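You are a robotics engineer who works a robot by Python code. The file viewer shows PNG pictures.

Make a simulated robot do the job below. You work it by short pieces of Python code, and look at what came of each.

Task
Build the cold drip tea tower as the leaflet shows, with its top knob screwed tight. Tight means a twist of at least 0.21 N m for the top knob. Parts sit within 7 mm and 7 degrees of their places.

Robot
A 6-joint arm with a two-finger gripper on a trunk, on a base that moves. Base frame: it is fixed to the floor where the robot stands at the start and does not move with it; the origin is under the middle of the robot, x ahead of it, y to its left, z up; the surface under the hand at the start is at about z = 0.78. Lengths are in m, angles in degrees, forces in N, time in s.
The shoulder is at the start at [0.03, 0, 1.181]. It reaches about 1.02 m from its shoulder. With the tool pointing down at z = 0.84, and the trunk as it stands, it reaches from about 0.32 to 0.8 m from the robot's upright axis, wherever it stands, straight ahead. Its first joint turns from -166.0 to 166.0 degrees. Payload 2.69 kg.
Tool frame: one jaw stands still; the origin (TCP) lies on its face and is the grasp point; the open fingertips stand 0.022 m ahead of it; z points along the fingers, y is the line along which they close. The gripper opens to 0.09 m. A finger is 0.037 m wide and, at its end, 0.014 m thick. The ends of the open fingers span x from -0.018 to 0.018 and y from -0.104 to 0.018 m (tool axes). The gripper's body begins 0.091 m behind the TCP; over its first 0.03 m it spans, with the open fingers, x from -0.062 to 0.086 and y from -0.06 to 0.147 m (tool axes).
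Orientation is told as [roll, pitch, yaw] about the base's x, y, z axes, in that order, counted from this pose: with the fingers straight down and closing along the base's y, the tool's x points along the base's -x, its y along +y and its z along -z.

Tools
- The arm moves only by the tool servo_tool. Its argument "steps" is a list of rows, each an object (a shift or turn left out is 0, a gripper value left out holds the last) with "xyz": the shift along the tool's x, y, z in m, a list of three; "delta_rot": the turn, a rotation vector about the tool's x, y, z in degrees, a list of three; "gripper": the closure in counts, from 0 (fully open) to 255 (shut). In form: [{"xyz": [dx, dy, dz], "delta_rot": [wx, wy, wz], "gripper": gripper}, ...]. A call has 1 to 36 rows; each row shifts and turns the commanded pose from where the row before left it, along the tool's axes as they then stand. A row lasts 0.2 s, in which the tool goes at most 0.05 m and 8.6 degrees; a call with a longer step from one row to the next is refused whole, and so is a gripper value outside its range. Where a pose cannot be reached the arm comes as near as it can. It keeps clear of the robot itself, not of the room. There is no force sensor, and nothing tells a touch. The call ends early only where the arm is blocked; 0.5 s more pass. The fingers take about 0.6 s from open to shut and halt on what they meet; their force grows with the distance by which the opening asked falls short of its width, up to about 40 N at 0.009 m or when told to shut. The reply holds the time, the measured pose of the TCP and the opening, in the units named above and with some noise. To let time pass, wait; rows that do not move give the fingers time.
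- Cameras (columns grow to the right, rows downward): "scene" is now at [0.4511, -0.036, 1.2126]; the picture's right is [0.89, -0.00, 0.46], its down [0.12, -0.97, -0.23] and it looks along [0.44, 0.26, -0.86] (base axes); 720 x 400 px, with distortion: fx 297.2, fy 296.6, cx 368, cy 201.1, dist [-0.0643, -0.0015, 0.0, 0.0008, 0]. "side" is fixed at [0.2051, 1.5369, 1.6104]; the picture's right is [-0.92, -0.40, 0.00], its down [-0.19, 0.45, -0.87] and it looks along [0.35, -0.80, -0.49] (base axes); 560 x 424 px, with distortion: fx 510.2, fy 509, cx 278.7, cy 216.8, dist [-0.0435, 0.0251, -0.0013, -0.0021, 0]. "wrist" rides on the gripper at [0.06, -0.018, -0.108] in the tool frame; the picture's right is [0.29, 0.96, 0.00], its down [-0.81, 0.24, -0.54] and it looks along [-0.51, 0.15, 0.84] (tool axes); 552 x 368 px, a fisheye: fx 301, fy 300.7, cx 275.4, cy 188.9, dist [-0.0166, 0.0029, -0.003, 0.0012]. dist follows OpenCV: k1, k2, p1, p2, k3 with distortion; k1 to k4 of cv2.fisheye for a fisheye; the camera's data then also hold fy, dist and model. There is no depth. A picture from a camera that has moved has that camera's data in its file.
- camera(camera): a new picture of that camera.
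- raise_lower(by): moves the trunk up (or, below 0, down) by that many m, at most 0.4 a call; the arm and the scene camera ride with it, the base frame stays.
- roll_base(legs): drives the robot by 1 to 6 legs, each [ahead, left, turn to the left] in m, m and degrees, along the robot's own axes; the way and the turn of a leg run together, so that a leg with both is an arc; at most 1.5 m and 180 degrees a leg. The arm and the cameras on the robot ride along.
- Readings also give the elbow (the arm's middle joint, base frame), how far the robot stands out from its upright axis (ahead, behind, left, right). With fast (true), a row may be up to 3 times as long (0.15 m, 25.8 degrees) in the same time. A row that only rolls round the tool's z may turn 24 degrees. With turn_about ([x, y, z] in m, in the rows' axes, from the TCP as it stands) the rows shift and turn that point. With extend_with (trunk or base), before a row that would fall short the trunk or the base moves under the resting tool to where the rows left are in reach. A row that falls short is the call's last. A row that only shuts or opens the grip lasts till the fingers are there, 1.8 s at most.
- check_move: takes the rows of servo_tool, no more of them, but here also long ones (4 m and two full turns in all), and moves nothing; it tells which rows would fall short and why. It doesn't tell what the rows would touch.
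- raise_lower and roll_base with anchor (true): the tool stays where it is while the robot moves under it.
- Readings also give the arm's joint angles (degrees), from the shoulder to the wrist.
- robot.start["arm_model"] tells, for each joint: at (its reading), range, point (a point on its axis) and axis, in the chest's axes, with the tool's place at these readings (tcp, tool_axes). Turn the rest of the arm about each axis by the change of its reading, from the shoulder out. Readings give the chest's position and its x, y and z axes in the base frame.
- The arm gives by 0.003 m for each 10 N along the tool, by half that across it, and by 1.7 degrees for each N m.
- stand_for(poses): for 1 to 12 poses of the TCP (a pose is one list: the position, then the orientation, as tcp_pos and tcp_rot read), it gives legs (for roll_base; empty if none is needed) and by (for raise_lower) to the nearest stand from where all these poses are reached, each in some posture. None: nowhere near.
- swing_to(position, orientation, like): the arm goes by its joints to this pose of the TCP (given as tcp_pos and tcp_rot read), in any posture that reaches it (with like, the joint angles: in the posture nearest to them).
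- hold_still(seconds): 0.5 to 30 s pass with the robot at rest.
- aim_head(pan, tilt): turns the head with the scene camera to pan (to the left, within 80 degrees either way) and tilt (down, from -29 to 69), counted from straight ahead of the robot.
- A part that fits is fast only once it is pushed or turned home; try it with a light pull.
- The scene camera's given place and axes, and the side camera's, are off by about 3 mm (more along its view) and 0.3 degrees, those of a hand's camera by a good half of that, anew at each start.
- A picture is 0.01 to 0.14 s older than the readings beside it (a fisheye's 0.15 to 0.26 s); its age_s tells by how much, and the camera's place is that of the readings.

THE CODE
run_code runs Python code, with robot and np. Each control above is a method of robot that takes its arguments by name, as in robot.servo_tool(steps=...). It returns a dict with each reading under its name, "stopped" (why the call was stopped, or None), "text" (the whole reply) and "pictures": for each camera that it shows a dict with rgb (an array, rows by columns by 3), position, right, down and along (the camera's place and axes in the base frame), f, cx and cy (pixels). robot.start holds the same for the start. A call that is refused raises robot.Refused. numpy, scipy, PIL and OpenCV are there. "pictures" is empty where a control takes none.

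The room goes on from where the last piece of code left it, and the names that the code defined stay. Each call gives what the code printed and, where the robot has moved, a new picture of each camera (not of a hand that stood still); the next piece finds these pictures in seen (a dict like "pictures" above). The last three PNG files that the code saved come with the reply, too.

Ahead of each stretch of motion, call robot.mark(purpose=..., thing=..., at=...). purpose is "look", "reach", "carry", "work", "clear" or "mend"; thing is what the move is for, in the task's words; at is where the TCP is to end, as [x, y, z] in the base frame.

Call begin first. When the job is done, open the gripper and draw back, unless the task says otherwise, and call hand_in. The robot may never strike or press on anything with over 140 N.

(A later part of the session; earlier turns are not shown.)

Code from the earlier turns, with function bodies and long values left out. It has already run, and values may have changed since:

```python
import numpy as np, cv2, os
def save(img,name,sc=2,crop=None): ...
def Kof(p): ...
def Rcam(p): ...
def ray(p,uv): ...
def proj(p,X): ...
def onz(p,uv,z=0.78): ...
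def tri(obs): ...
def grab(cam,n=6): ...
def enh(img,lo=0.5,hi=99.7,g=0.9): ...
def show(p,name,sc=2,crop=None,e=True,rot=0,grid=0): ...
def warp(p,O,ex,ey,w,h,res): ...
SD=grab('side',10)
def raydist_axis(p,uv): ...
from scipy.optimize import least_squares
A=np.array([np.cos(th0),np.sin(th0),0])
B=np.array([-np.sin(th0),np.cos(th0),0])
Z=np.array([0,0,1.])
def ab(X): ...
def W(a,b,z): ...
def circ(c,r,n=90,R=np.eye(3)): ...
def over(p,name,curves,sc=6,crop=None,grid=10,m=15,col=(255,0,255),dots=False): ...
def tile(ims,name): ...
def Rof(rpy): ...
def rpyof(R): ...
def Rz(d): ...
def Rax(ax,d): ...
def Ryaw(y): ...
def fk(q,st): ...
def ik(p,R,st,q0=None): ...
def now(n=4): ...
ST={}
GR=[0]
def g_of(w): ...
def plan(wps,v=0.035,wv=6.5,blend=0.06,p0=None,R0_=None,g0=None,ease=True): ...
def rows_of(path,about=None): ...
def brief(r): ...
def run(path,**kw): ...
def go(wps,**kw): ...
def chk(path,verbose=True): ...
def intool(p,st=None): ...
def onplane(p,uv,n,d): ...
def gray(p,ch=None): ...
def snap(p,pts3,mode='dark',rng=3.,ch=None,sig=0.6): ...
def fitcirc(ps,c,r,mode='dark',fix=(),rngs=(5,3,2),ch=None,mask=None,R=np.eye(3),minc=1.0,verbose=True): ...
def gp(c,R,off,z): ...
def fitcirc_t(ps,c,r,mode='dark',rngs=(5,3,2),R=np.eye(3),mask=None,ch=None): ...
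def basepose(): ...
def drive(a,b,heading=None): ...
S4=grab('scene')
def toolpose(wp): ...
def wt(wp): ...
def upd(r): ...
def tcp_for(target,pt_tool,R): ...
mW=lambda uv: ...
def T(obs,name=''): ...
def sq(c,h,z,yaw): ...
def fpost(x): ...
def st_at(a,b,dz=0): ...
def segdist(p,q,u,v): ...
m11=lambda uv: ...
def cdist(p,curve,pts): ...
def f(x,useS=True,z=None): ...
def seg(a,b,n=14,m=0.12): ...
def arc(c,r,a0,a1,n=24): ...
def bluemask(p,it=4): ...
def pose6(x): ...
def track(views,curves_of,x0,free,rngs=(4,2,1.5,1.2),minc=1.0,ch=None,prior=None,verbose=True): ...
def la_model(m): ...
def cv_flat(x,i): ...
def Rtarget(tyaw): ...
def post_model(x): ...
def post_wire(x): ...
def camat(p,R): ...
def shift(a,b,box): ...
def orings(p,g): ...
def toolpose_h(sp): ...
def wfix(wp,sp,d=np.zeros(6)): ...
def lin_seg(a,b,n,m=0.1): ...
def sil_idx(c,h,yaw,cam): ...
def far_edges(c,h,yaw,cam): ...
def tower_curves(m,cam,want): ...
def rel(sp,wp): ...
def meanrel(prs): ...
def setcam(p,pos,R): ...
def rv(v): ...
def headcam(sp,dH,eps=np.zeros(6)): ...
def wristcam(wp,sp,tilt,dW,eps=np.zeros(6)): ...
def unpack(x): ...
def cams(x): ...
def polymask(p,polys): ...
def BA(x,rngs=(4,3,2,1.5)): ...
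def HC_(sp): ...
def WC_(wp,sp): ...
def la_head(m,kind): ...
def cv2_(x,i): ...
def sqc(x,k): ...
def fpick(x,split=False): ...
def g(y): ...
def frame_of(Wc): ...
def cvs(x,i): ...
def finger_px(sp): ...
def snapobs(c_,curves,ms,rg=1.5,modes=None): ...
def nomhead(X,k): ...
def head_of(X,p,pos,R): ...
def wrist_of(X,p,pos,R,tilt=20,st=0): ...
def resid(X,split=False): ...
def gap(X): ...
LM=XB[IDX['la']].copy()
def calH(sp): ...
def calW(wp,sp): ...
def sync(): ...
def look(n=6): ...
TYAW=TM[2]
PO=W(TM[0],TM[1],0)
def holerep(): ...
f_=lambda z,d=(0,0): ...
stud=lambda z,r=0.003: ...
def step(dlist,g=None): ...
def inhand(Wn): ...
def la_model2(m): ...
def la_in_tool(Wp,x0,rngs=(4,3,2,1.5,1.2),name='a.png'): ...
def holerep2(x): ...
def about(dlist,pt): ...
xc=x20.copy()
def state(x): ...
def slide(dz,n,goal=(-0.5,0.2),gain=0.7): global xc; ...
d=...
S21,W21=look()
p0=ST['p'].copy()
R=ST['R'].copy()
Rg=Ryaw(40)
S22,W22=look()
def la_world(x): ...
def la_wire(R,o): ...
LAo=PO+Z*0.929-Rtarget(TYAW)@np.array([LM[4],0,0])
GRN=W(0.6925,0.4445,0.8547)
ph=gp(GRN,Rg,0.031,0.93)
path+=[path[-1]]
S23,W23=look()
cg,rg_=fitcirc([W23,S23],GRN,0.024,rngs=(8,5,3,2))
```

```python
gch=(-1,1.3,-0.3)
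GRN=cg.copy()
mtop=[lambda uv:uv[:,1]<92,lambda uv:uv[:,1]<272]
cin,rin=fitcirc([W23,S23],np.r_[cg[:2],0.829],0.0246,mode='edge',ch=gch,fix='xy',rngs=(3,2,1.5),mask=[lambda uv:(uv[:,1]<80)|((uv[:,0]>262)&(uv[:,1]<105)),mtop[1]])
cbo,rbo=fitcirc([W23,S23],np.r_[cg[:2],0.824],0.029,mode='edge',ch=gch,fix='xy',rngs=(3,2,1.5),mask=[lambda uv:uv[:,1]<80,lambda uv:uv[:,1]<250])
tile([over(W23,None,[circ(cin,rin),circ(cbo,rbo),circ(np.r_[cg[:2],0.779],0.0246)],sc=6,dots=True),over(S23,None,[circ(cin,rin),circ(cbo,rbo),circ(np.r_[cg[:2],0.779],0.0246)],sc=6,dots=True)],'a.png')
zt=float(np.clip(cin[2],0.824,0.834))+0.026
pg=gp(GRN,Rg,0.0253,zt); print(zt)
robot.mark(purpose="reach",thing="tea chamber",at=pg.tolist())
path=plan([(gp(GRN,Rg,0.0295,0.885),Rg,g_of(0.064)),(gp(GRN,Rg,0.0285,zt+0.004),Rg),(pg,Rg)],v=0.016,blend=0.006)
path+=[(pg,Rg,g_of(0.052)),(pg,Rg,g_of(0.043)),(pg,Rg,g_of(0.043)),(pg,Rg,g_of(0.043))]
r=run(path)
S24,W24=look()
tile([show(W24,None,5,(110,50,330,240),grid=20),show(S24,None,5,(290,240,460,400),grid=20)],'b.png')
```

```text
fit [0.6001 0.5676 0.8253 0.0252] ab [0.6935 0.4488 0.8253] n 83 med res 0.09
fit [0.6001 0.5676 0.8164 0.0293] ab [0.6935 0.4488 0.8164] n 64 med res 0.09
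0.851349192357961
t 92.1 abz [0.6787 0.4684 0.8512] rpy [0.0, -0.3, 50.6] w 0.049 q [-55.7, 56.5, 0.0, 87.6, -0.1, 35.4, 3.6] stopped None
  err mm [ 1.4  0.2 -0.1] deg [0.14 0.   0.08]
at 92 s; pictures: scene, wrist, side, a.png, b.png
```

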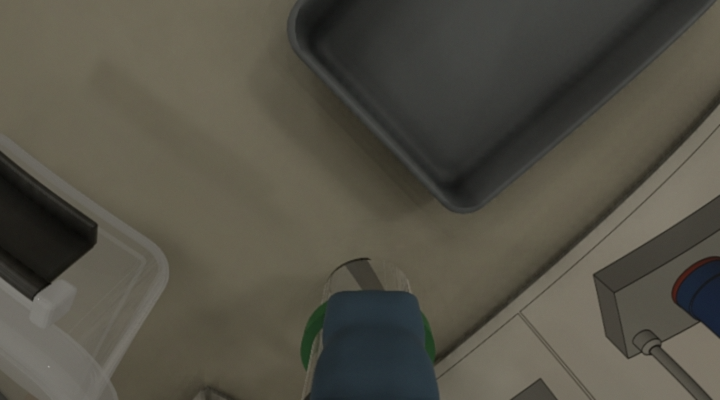

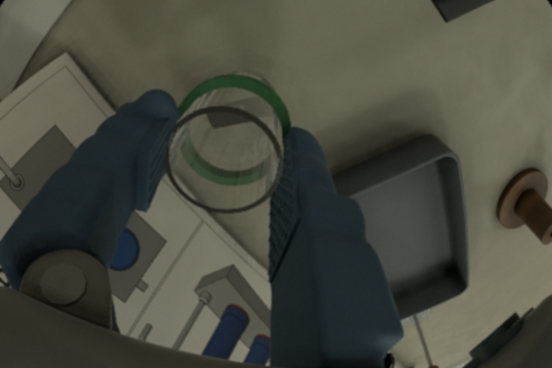

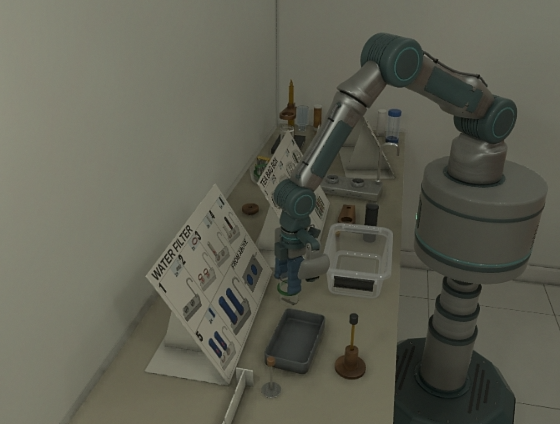

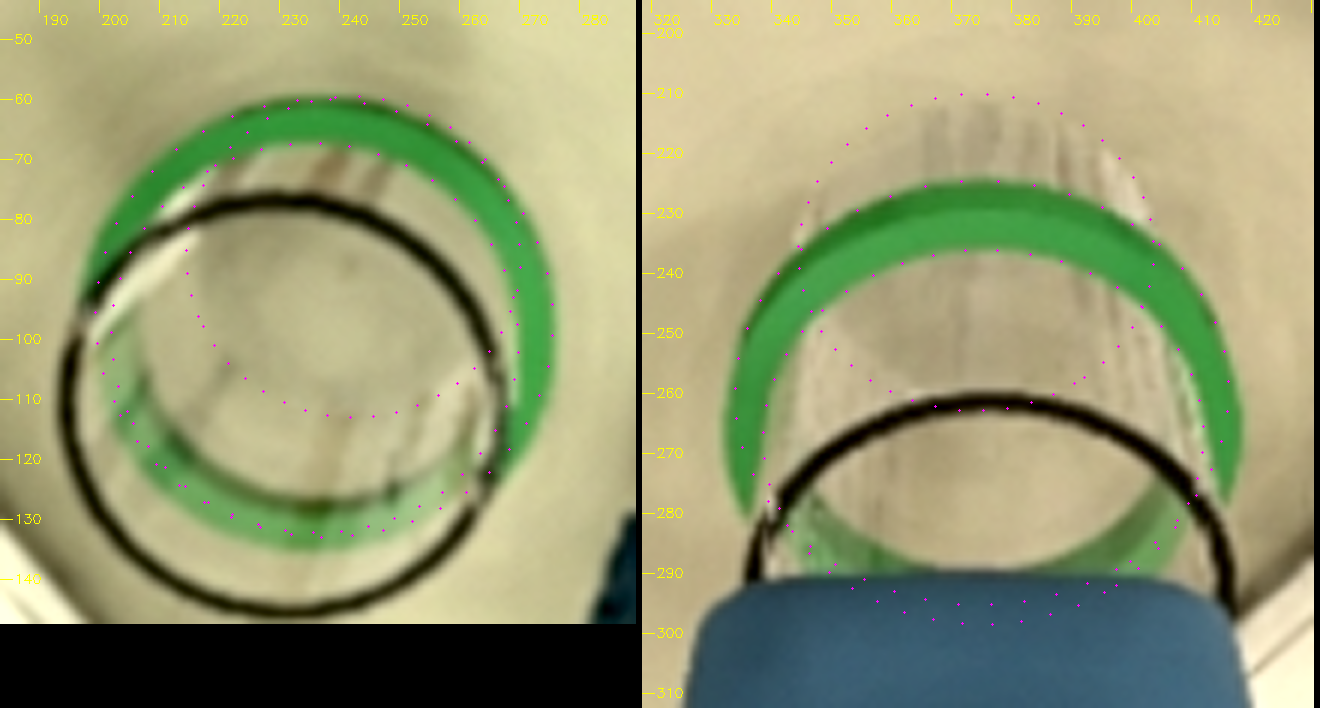

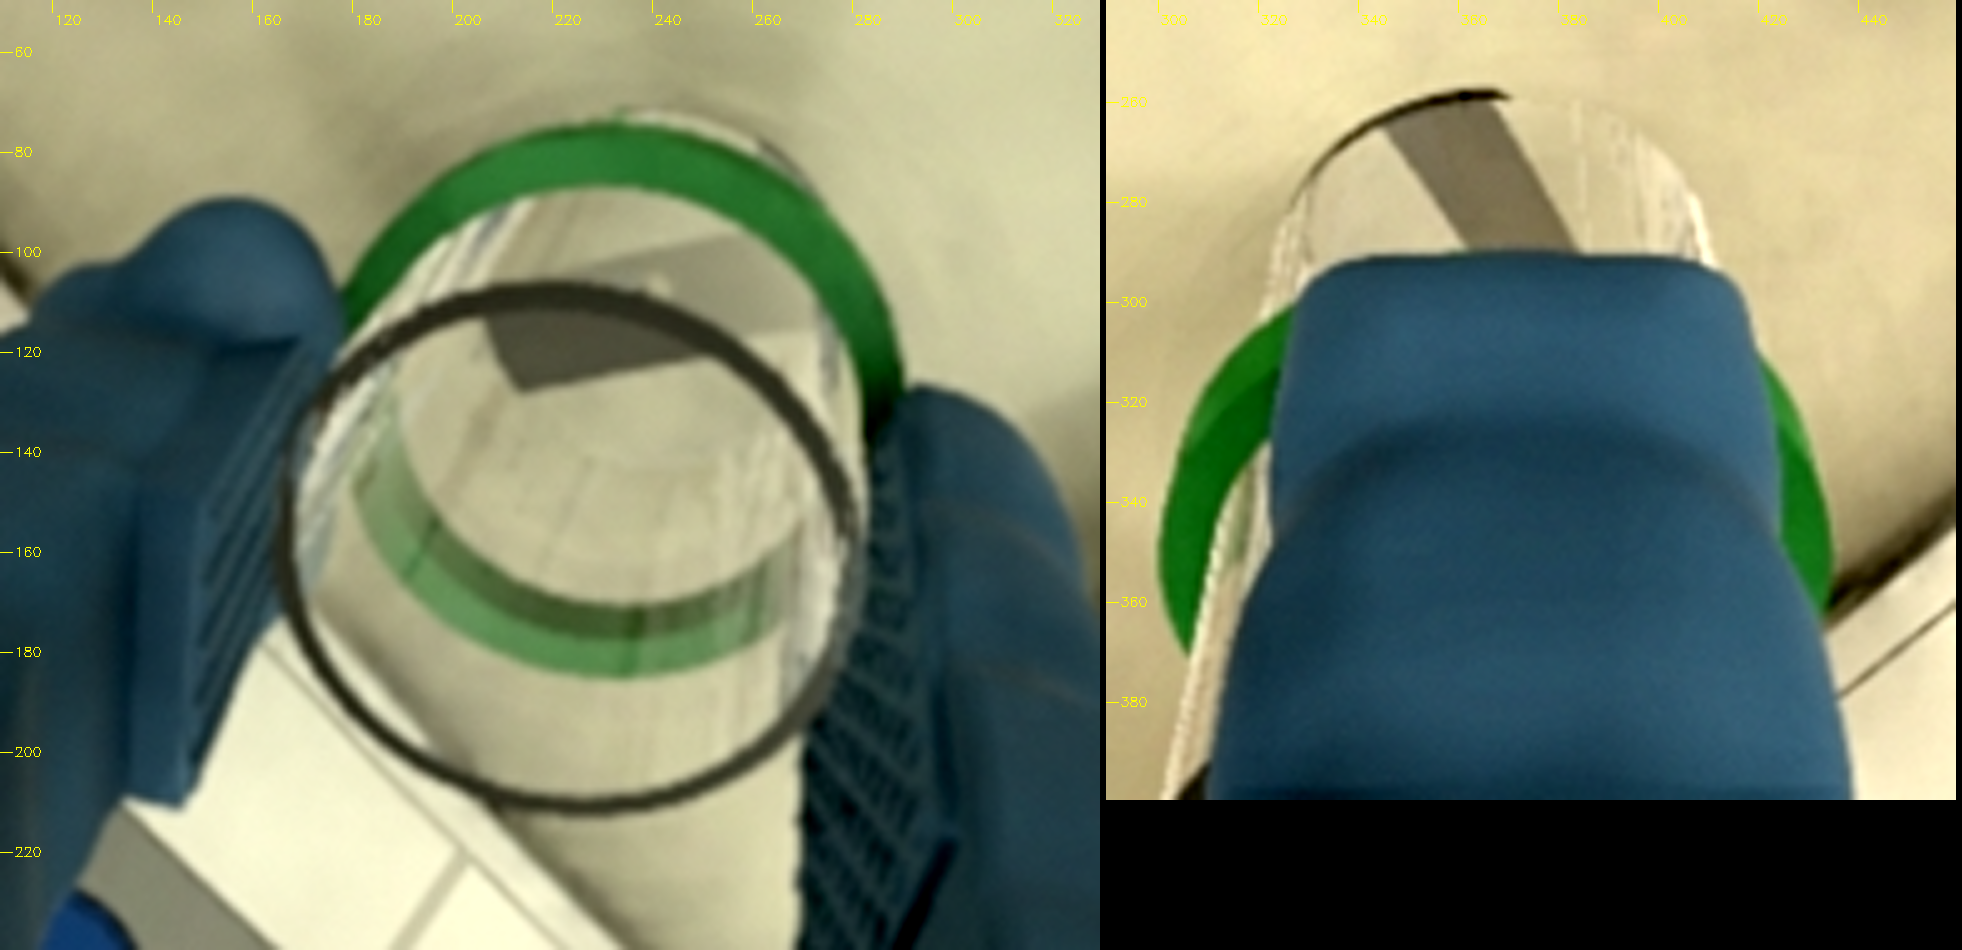

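```python
CH_T=ST['R'].T@(GRN-ST['p']); print(CH_T)
RING1=LAo+Z*(LM[2]-0.003)
pend=tcp_for(RING1+Z*0.0376,CH_T,Rg)
robot.mark(purpose="carry",thing="tea chamber",at=pend.tolist())
p0=ST['p'].copy()
path=plan([(np.r_[p0[:2],1.135],Rg),(W(0.72,0.0,1.14),Rg)],blend=0.08,v=0.035)
r=run(path)
r=drive(0.205,-0.50)
ph=tcp_for(RING1+Z*(0.075+0.04),CH_T,Rg)
path=plan([(np.r_[ph[:2],1.135],Rg),(ph,Rg)],blend=0.05,v=0.03); path+=[path[-1]]*2
r=run(path)
S25,W25=look()
tile([show(W25,None,5,(110,20,330,240),grid=20),show(S25,None,5,(290,200,460,400),grid=20)],'b.png')
```

```text
[ 0.0013 -0.0245 -0.0028]
t 97.9 abz [ 0.7185 -0.003   1.1408] rpy [0.1, -0.3, 50.6] w 0.049 q [-6.5, 16.6, 0.0, 107.7, 0.4, 55.4, -46.0] stopped None
  err mm [-1.5 -3.   0.8] deg [0.24 0.08 0.12]
t 101.2 abz [ 0.7201 -0.556   1.1415] rpy [0.0, -0.2, 50.7] w 0.049 q [-6.6, 16.5, 0.0, 107.7, 0.3, 55.4, -45.9] stopped None
base ab [ 0.2073 -0.5031  0.    ] -1.3 [0.579, 0.27, 0.27, 0.27]
t 104.6 abz [ 0.9065 -0.5624  1.0541] rpy [0.1, -0.2, 50.7] w 0.049 q [-7.6, 46.1, 0.0, 71.6, 0.3, 61.9, -44.9] stopped None
  err mm [ 1.1 -0.9  0.5] deg [0.26 0.08 0.2 ]
at 105 s; pictures: scene, wrist, side, b.png
```

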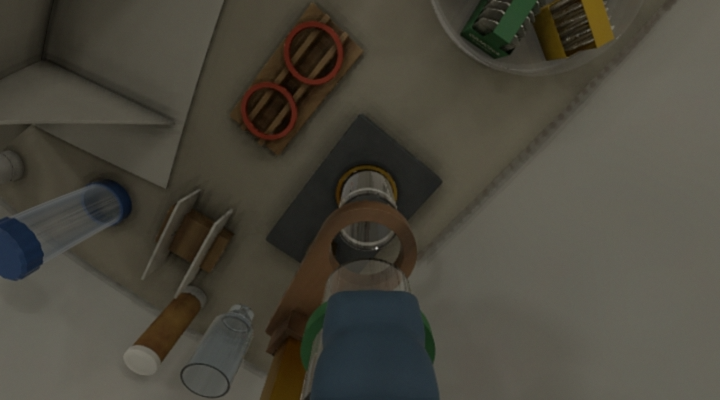

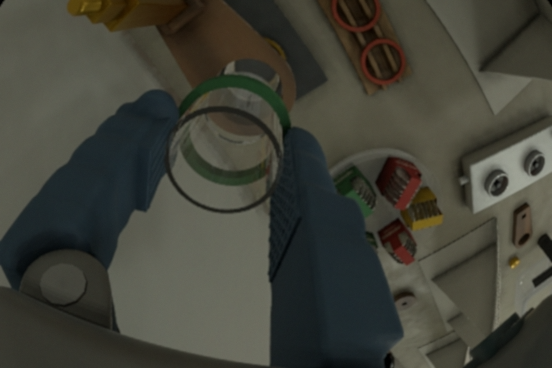

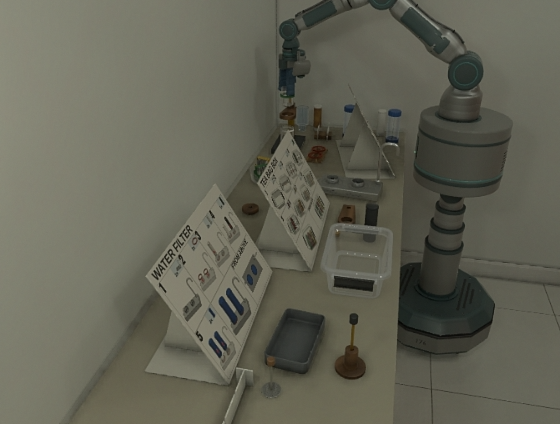

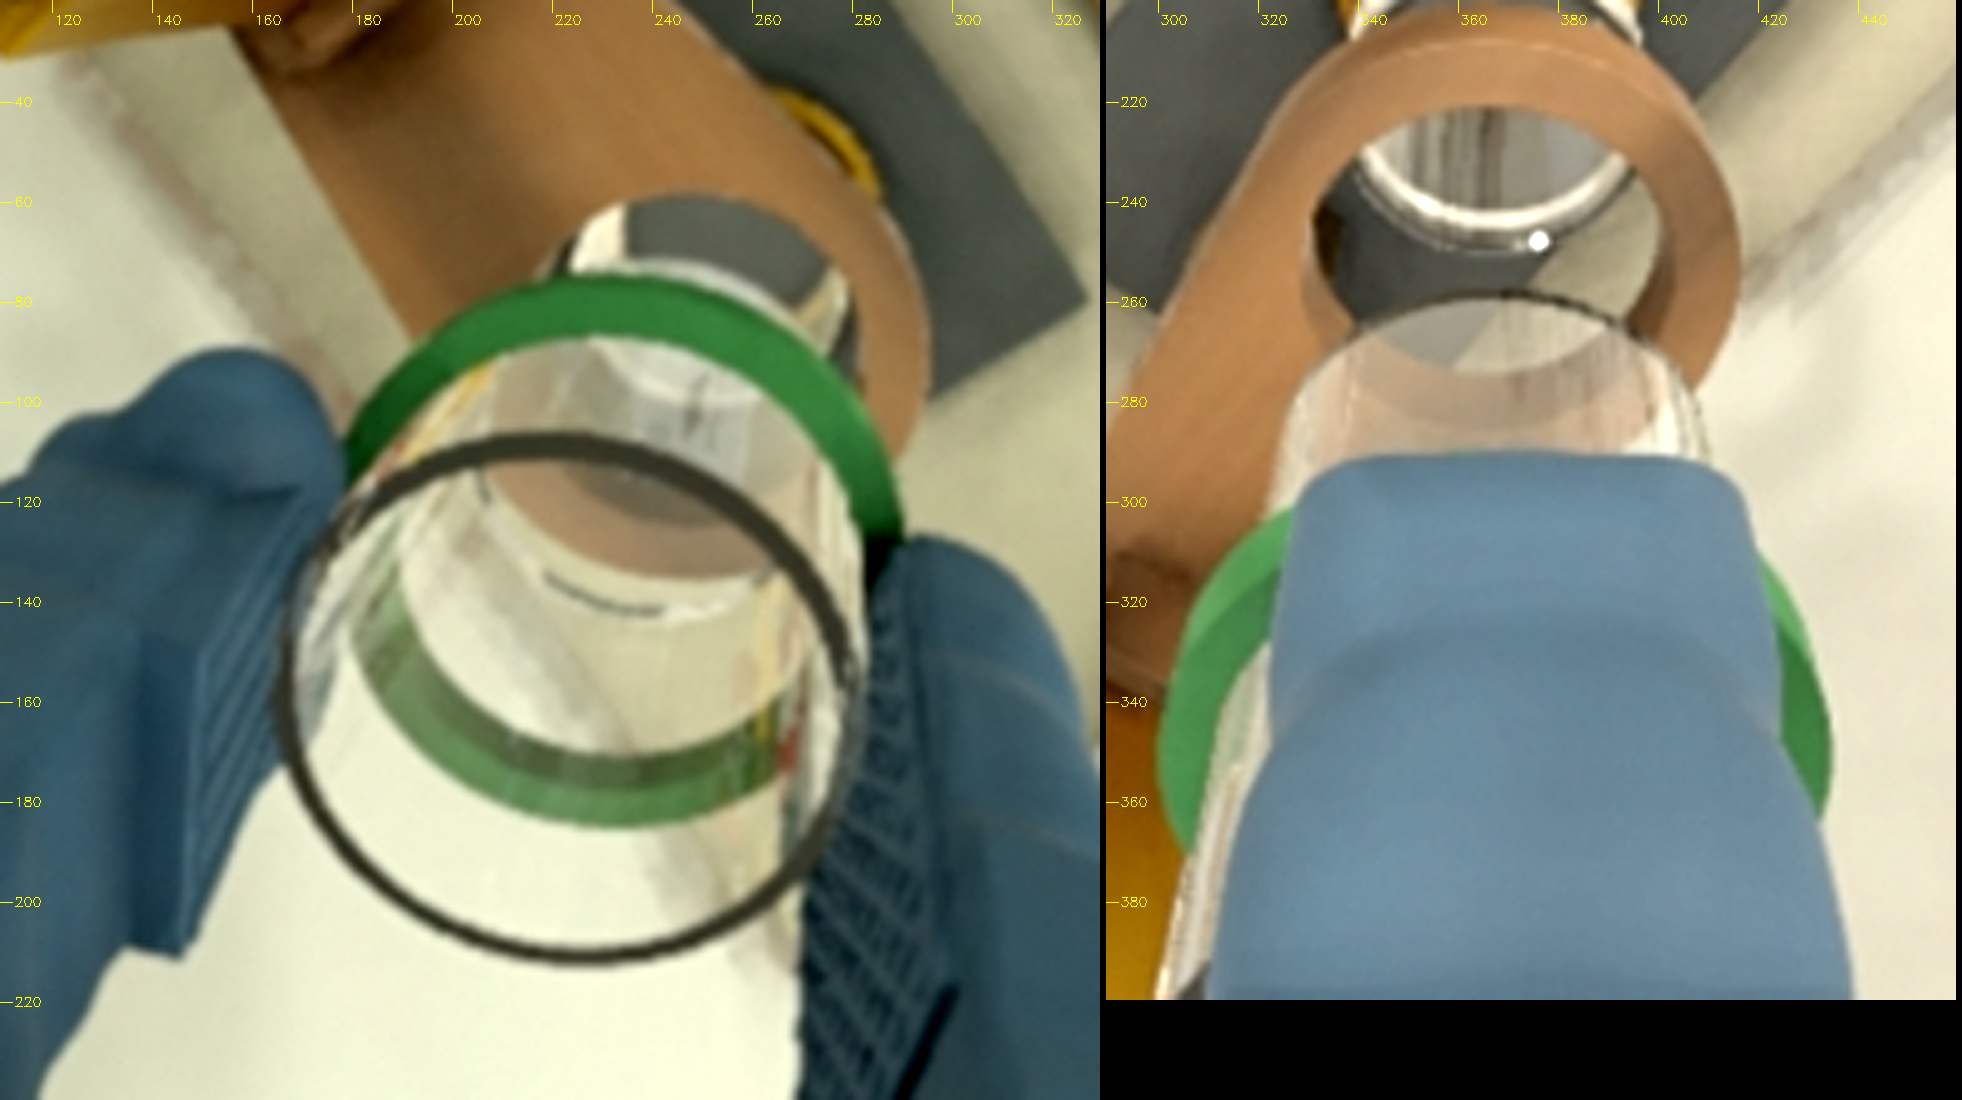

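```python
def fitpick(views,c,r,R=np.eye(3),fix=''):
    x=np.r_[c,r].astype(float); fr=[i for i in range(4) if 'xyzr'[i] not in fix]
    def f(y):
        xx=x.copy(); xx[fr]=y; return np.concatenate([cdist(p,circ(xx[:3],xx[3],200,R=R),pts) for p,pts in views])
    o=least_squares(f,x[fr],x_scale=0.001); x[fr]=o.x; print('pick fit ab',ab(x[:3]),'r',x[3].round(4),'res',np.abs(o.fun).max().round(2)); return x[:3],x[3]
droop=Rax(A,-2.0)
h1,r1_=fitpick([(S25,[(365,220.7),(345,225.3),(385,225.3),(331,241.5),(399.5,238),(328.5,254),(403.5,256)]),(W25,[(248,58),(232,60.3),(265,63),(277,75),(281.5,88)])],RING1,0.026,R=droop)
rim0=ST['p']+ST['R']@CH_T
rimc,_=fitcirc([W25],rim0,0.0237,fix='r',rngs=(4,2,1.5))
bot,rb_=fitpick([(S25,[(368,257.7),(348,261.5),(388,262),(333,272),(403,273),(326,283)]),(W25,[(238,71),(255,74),(268,83),(226,72)])],rim0-Z*0.075,0.0246)
col,_=fitcirc([W25,S25],rim0-Z*0.0376,0.0293,mode='edge',ch=gch,fix='r',rngs=(3,2,1.5),mask=[lambda uv:uv[:,1]<105,lambda uv:(uv[:,1]<322)&((uv[:,0]<324)|(uv[:,0]>423))])
tile([over(W25,None,[circ(h1,r1_,R=droop),circ(bot,rb_),circ(rimc,.0237),circ(col,.0293)],sc=5,dots=True),over(S25,None,[circ(h1,r1_,R=droop),circ(bot,rb_),circ(col,.0293)],sc=5,dots=True)],'a.png')
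```

```text
pick fit ab [ 0.9207 -0.5818  0.9409] r 0.0265 res 0.85
fit [ 1.0123 -0.4034  1.0555  0.0237] ab [ 0.9218 -0.5811  1.0555] n 47 med res 0.09
pick fit ab [ 0.9221 -0.5821  0.984 ] r 0.0249 res 0.45
fit [ 1.012  -0.4039  1.018   0.0293] ab [ 0.9215 -0.5816  1.018 ] n 39 med res 0.33
at 105 s; pictures: a.png
```

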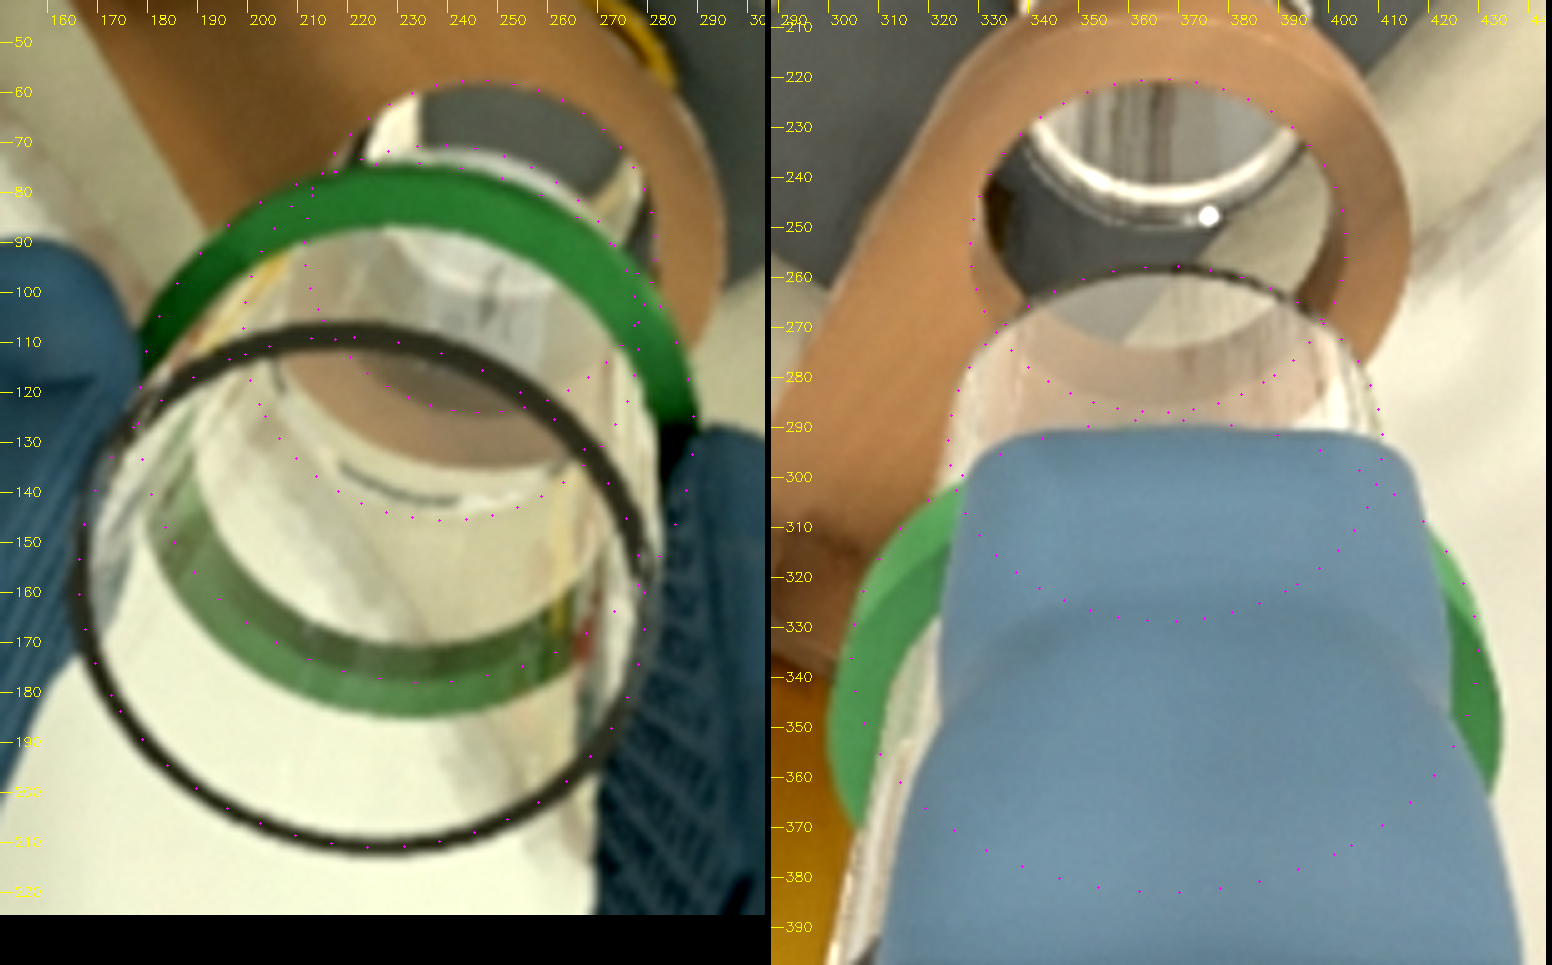

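```python
RING1=h1.copy()
BOT_T=ST['R'].T@(bot-ST['p']); COL_T=ST['R'].T@(col-ST['p']); Rk=ST['R'].copy()
def rep(pt,ref,name=''): d=ab(ST['p']+ST['R']@pt-ref)*1000; print(name,d.round(2)); return d
robot.mark(purpose="carry",thing="tea chamber",at=tcp_for(RING1,COL_T,Rk).tolist())
path=plan([(tcp_for(RING1+Z*0.005,BOT_T,Rk),Rk)],v=0.014)
r=run(path); d=rep(BOT_T,RING1,'foot-hole')
r=step([(-d[0]*.8,-d[1]*.8,-2),(-d[0]*.8,-d[1]*.8,-6),(-d[0]*.8,-d[1]*.8,-11)]); d=rep(BOT_T,RING1,'foot-hole')
S26,W26=look(3); print('shift in hand',shift(W25,W26,(190,195,260,220)))
if d[2]<-4 and np.abs(shift(W25,W26,(190,195,260,220))).max()<1:
    d=rep(COL_T,RING1,'collar-hole'); dz=-(d[2]-0.8)
    r=step([(-d[0]*.5*u,-d[1]*.5*u,dz*u) for u in (0.2,0.45,0.7,0.88,0.97,1,1)]); rep(COL_T,RING1,'collar-hole')
    S26,W26=look(3); print('shift in hand',shift(W25,W26,(190,195,260,220)))
tile([show(W26,None,4,(80,0,330,240),grid=20),show(S26,None,4,(260,200,480,400),grid=20)],'b.png')
```

```text
t 105.9 abz [ 0.9052 -0.5628  1.0165] rpy [0.1, -0.2, 50.7] w 0.049 q [-7.5, 48.4, 0.0, 73.4, 0.3, 57.8, -44.9] stopped None
  err mm [ 0.1 -0.7  0.5] deg [-0.01  0.01 -0.01]
foot-hole [ 0.04 -0.71  5.5 ]
t 106.9 abz [ 0.9052 -0.5617  1.0063] rpy [0.1, -0.2, 50.7] w 0.049 q [-7.6, 49.0, 0.0, 73.8, 0.3, 56.8, -44.8] stopped None
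  err mm [0.  0.5 0.7] deg [-0.   -0.01 -0.  ]
  moved true [  0.02   1.11 -10.28] reading [  1.06   0.21 -11.3 ] reading-true [ 0.8 -0.8 -0.3]
foot-hole [ 0.07  0.39 -4.77]
shift in hand [0.0593 0.0817]
collar-hole [-0.53  0.91 29.26]
t 108.5 abz [ 0.9051 -0.5615  0.9781] rpy [-0.3, 0.0, 50.6] w 0.049 q [-7.8, 51.2, 0.0, 74.4, -0.2, 53.9, -44.2] stopped None
  err mm [-0.3  0.7  0.2] deg [-0.45 -0.16 -0.1 ]
  moved true [ -0.05   0.26 -28.21] reading [  0.05   0.29 -28.  ] reading-true [ 0.9 -0.8 -0.1]
collar-hole [-0.56  0.84  1.22]
shift in hand [0.1709 0.0335]
at 109 s; pictures: scene, wrist, side, b.png
```

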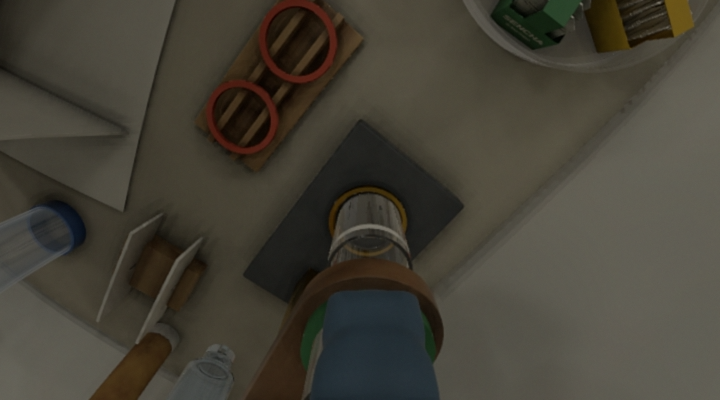

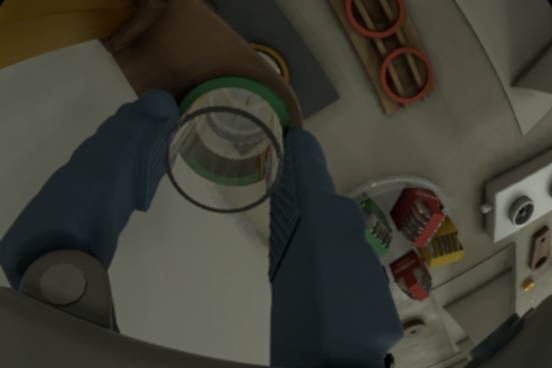

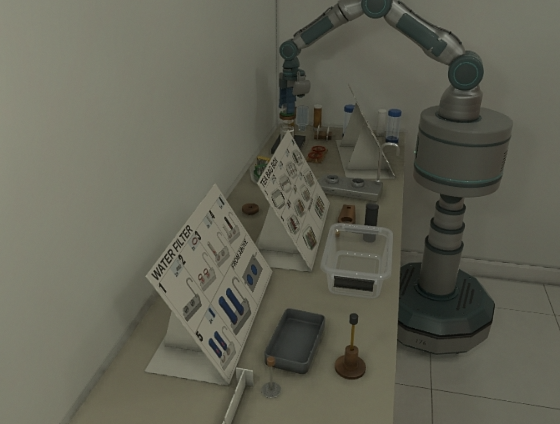

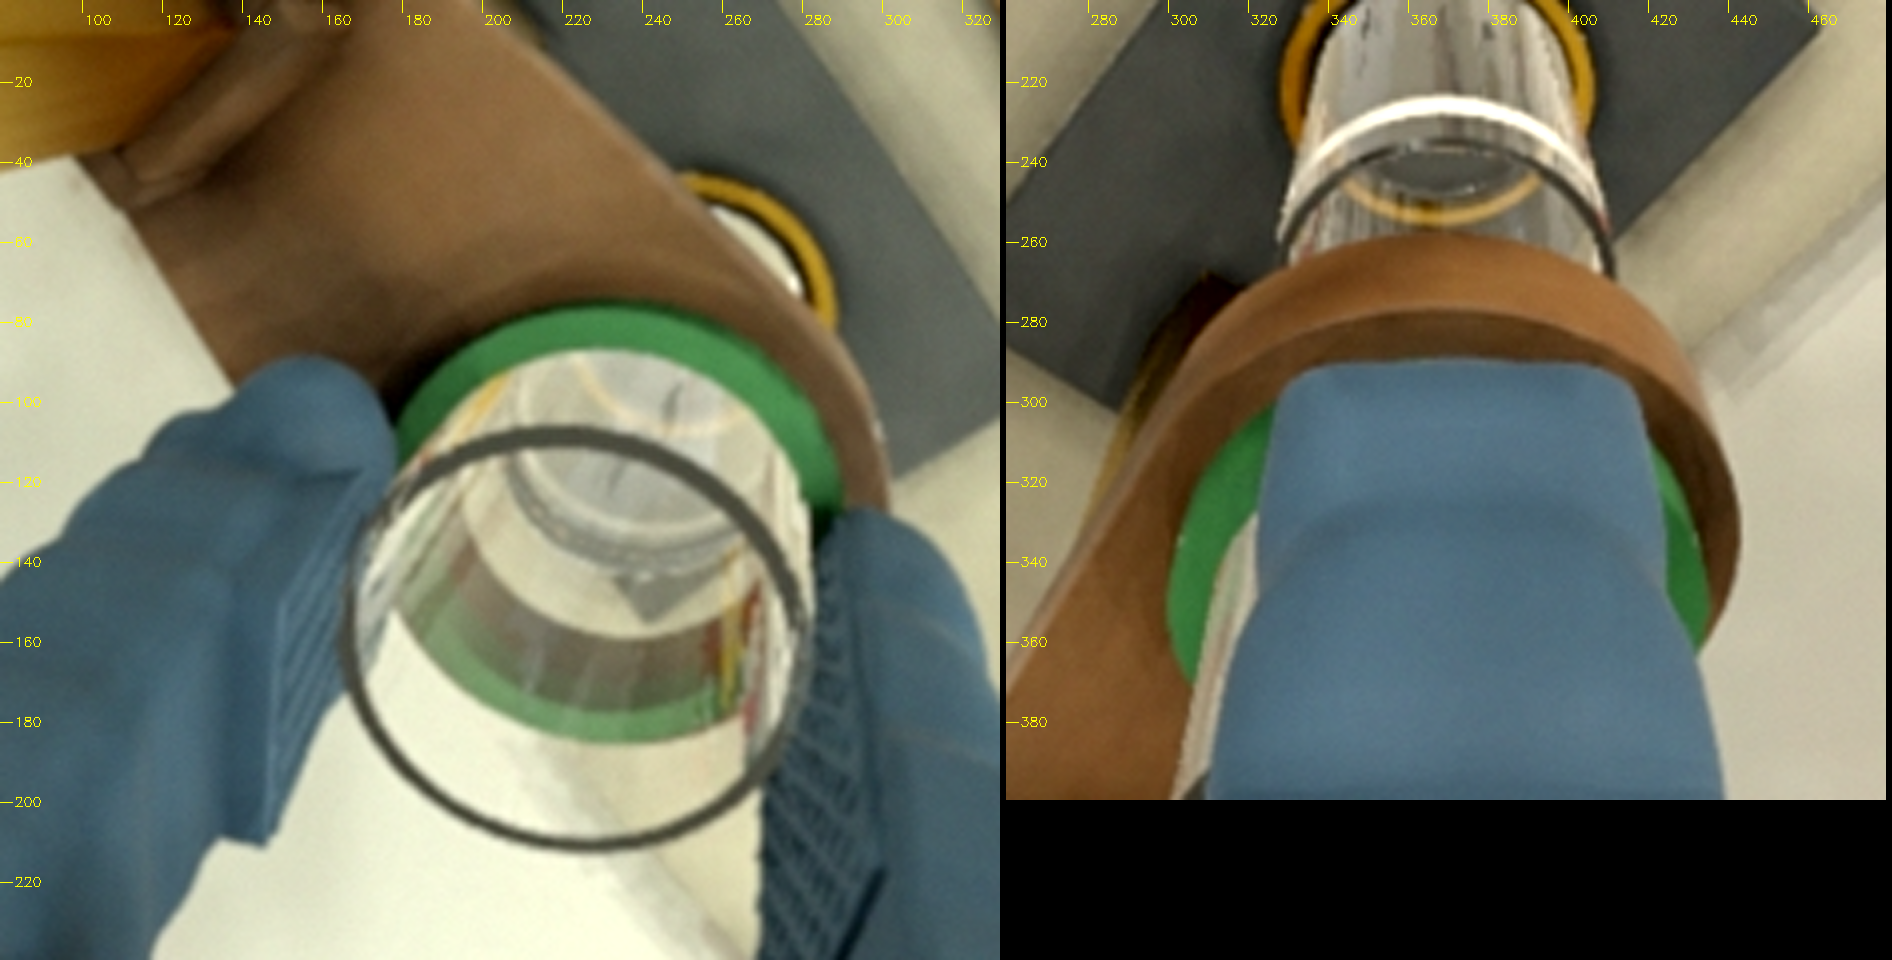

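```python
p0=ST['p'].copy(); R=ST['R'].copy()
robot.mark(purpose="clear",thing="tea chamber",at=W(0.74,-0.50,1.115).tolist())
path=[(p0,R,GR[0]),(p0,R,g_of(0.052)),(p0+R[:,1]*0.002,R,g_of(0.058)),(p0+R[:,1]*0.004+Z*0.002,R,g_of(0.06))]
path+=plan([(p0+R[:,1]*0.004+Z*0.13,R),(W(0.72,-0.48,1.11),Rg,g_of(0.04))],p0=path[-1][0],R0_=R,g0=g_of(0.06),blend=0.06,v=0.03)[1:]
r=run(path)
S27,W27=look()
tile([show(W27,None,6,(0,20,200,200),grid=20),show(S27,None,6,(380,230,500,400),grid=20)],'a.png')
tile([show(W23,None,8,(375,250,430,340),grid=10),show(SD,None,8,(250,345,290,405),grid=10),show(S4,None,8,(525,55,570,95),grid=10),show(W23,None,6,(445,125,552,270),grid=10)],'b.png')
```

```text
t 112.2 abz [ 0.719  -0.4798  1.1098] rpy [0.1, -0.4, 50.5] w 0.04 q [-15.6, 18.5, 0.0, 110.4, 0.3, 50.8, -36.8] stopped None
  err mm [-1.   0.2 -0.2] deg [0.27 0.03 0.03]
at 112 s; pictures: scene, wrist, side, a.png, b.png
```

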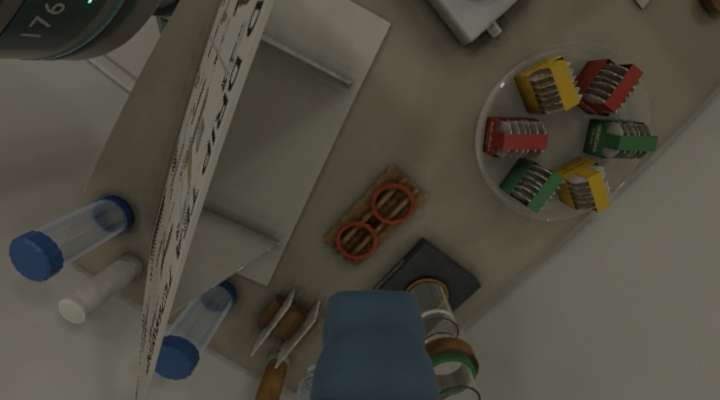

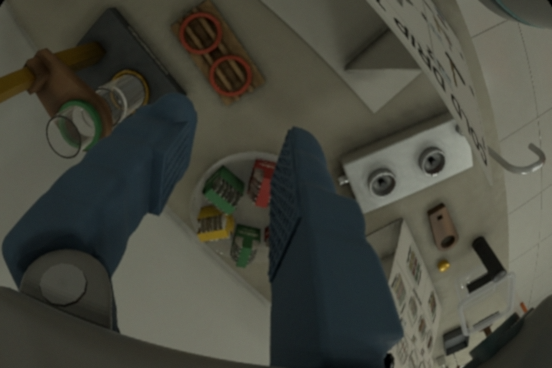

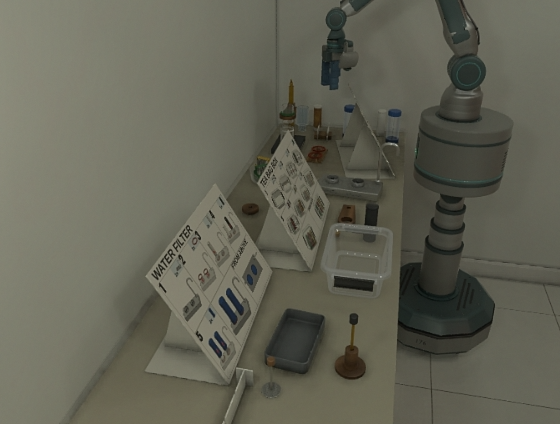

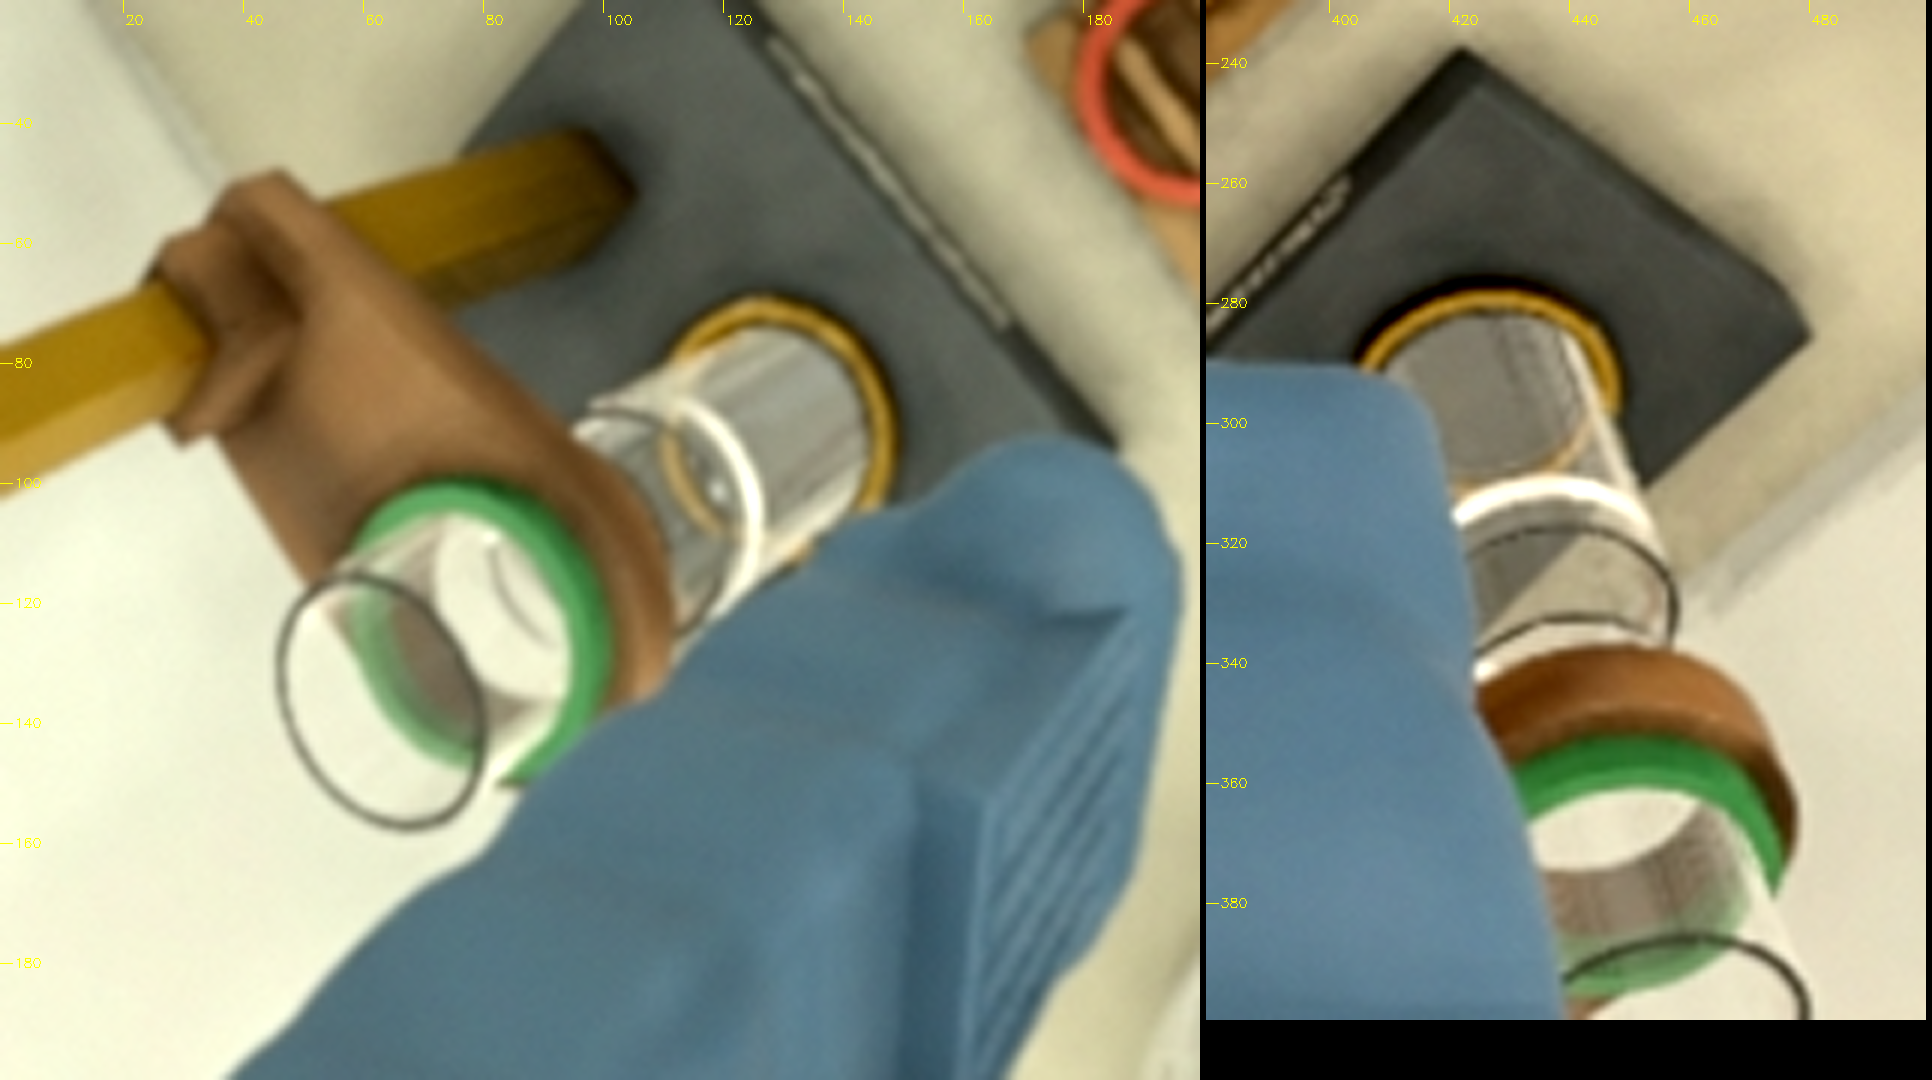

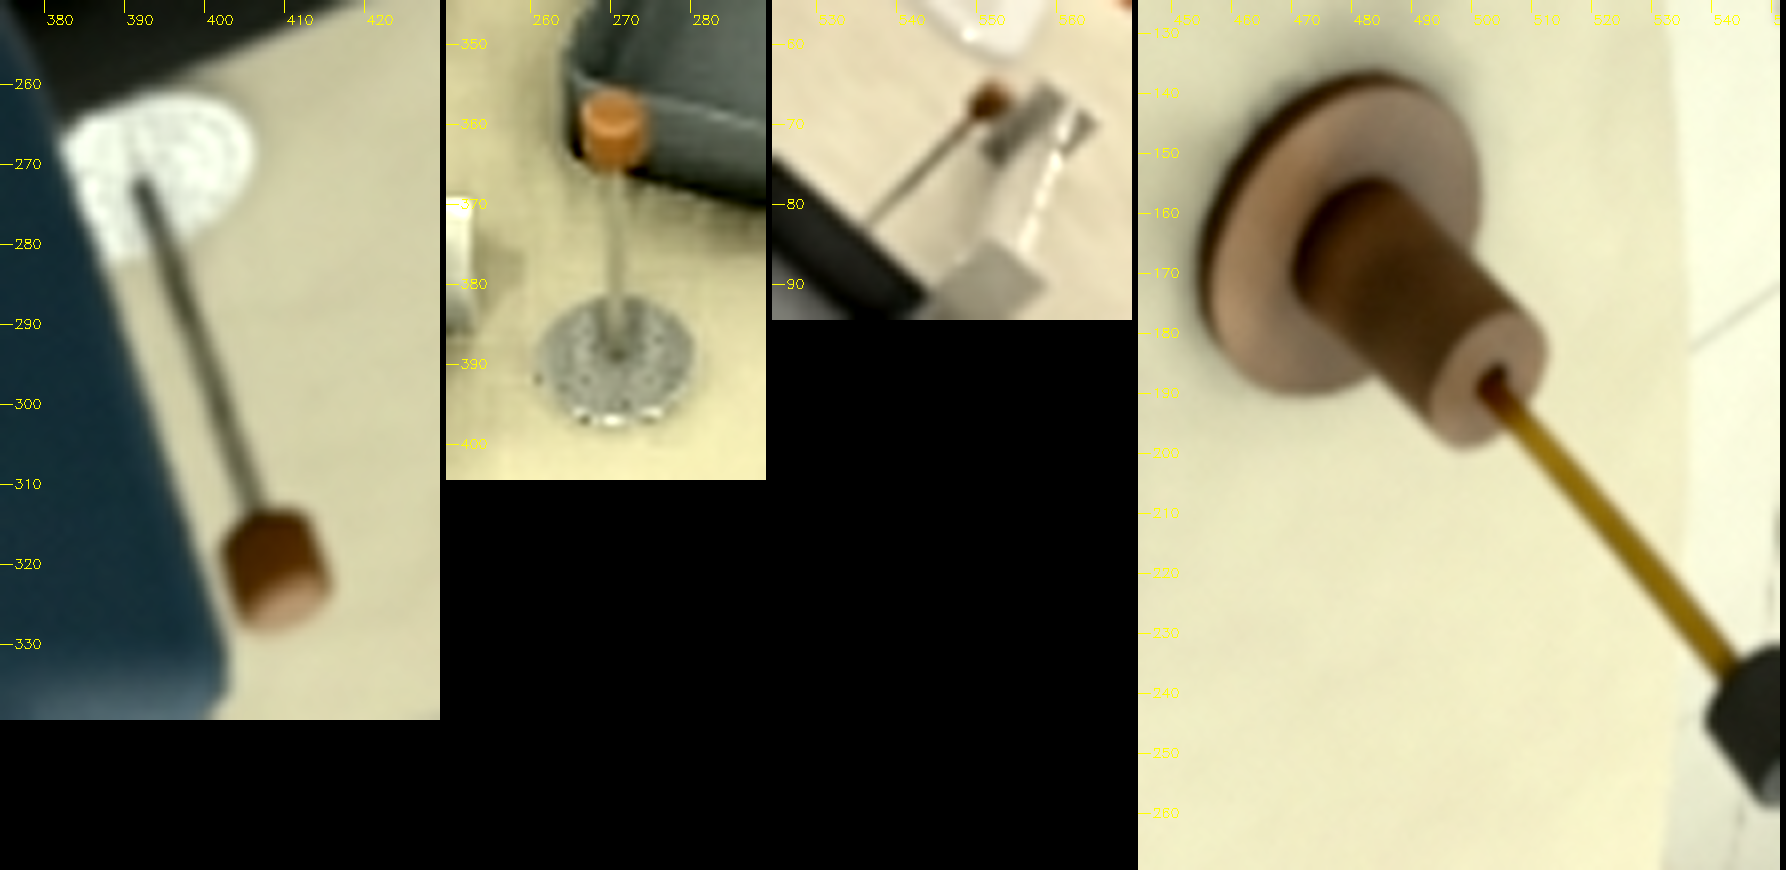

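```python
PK=T([(W23,(410,325)),(SD,(270.3,358.5)),(S4,(552.3,66.3))],'press knob top'); PD=T([(W23,(391.5,272)),(SD,(270.7,388.5))],'disc')
robot.mark(purpose="reach",thing="press",at=gp(PK,Rg,0.009,PK[2]+0.004).tolist())
r=drive(0.205,0.33)
ph=gp(PK,Rg,0.015,PK[2]+0.065)
path=plan([(np.r_[ph[:2],1.08]-B*0.04,Rg,g_of(0.034)),(ph,Rg)],blend=0.09,v=0.035); path+=[path[-1]]*2
r=run(path)
S28,W28=look()
tile([over(W28,None,[circ(PK,0.008),circ(PD,0.021)],sc=8,dots=True,m=25),over(S28,None,[circ(PK,0.008),circ(PD,0.021)],sc=8,dots=True,m=25)],'a.png')
```

```text
press knob top [0.6661 0.7478 0.8691] [0.0015, 0.0008, 0.0011]
disc [0.6663 0.7472 0.7832] [0.0011, 0.0011]
t 116.5 abz [0.7131 0.3582 1.1097] rpy [0.2, -0.3, 51.1] w 0.04 q [-15.5, 18.5, 0.0, 110.3, 0.4, 50.9, -36.9] stopped None
base ab [0.1955 0.3257 0.    ] -1.2 [0.561, 0.27, 0.27, 0.27]
t 120.3 abz [0.6538 0.7586 0.9342] rpy [0.0, -0.3, 50.4] w 0.0348 q [-57.2, 47.4, 0.0, 90.7, -0.1, 41.4, 5.9] stopped None
  err mm [-2.7 -0.7  0.2] deg [ 0.17 -0.03 -0.06]
at 120 s; pictures: scene, wrist, side, a.png
```

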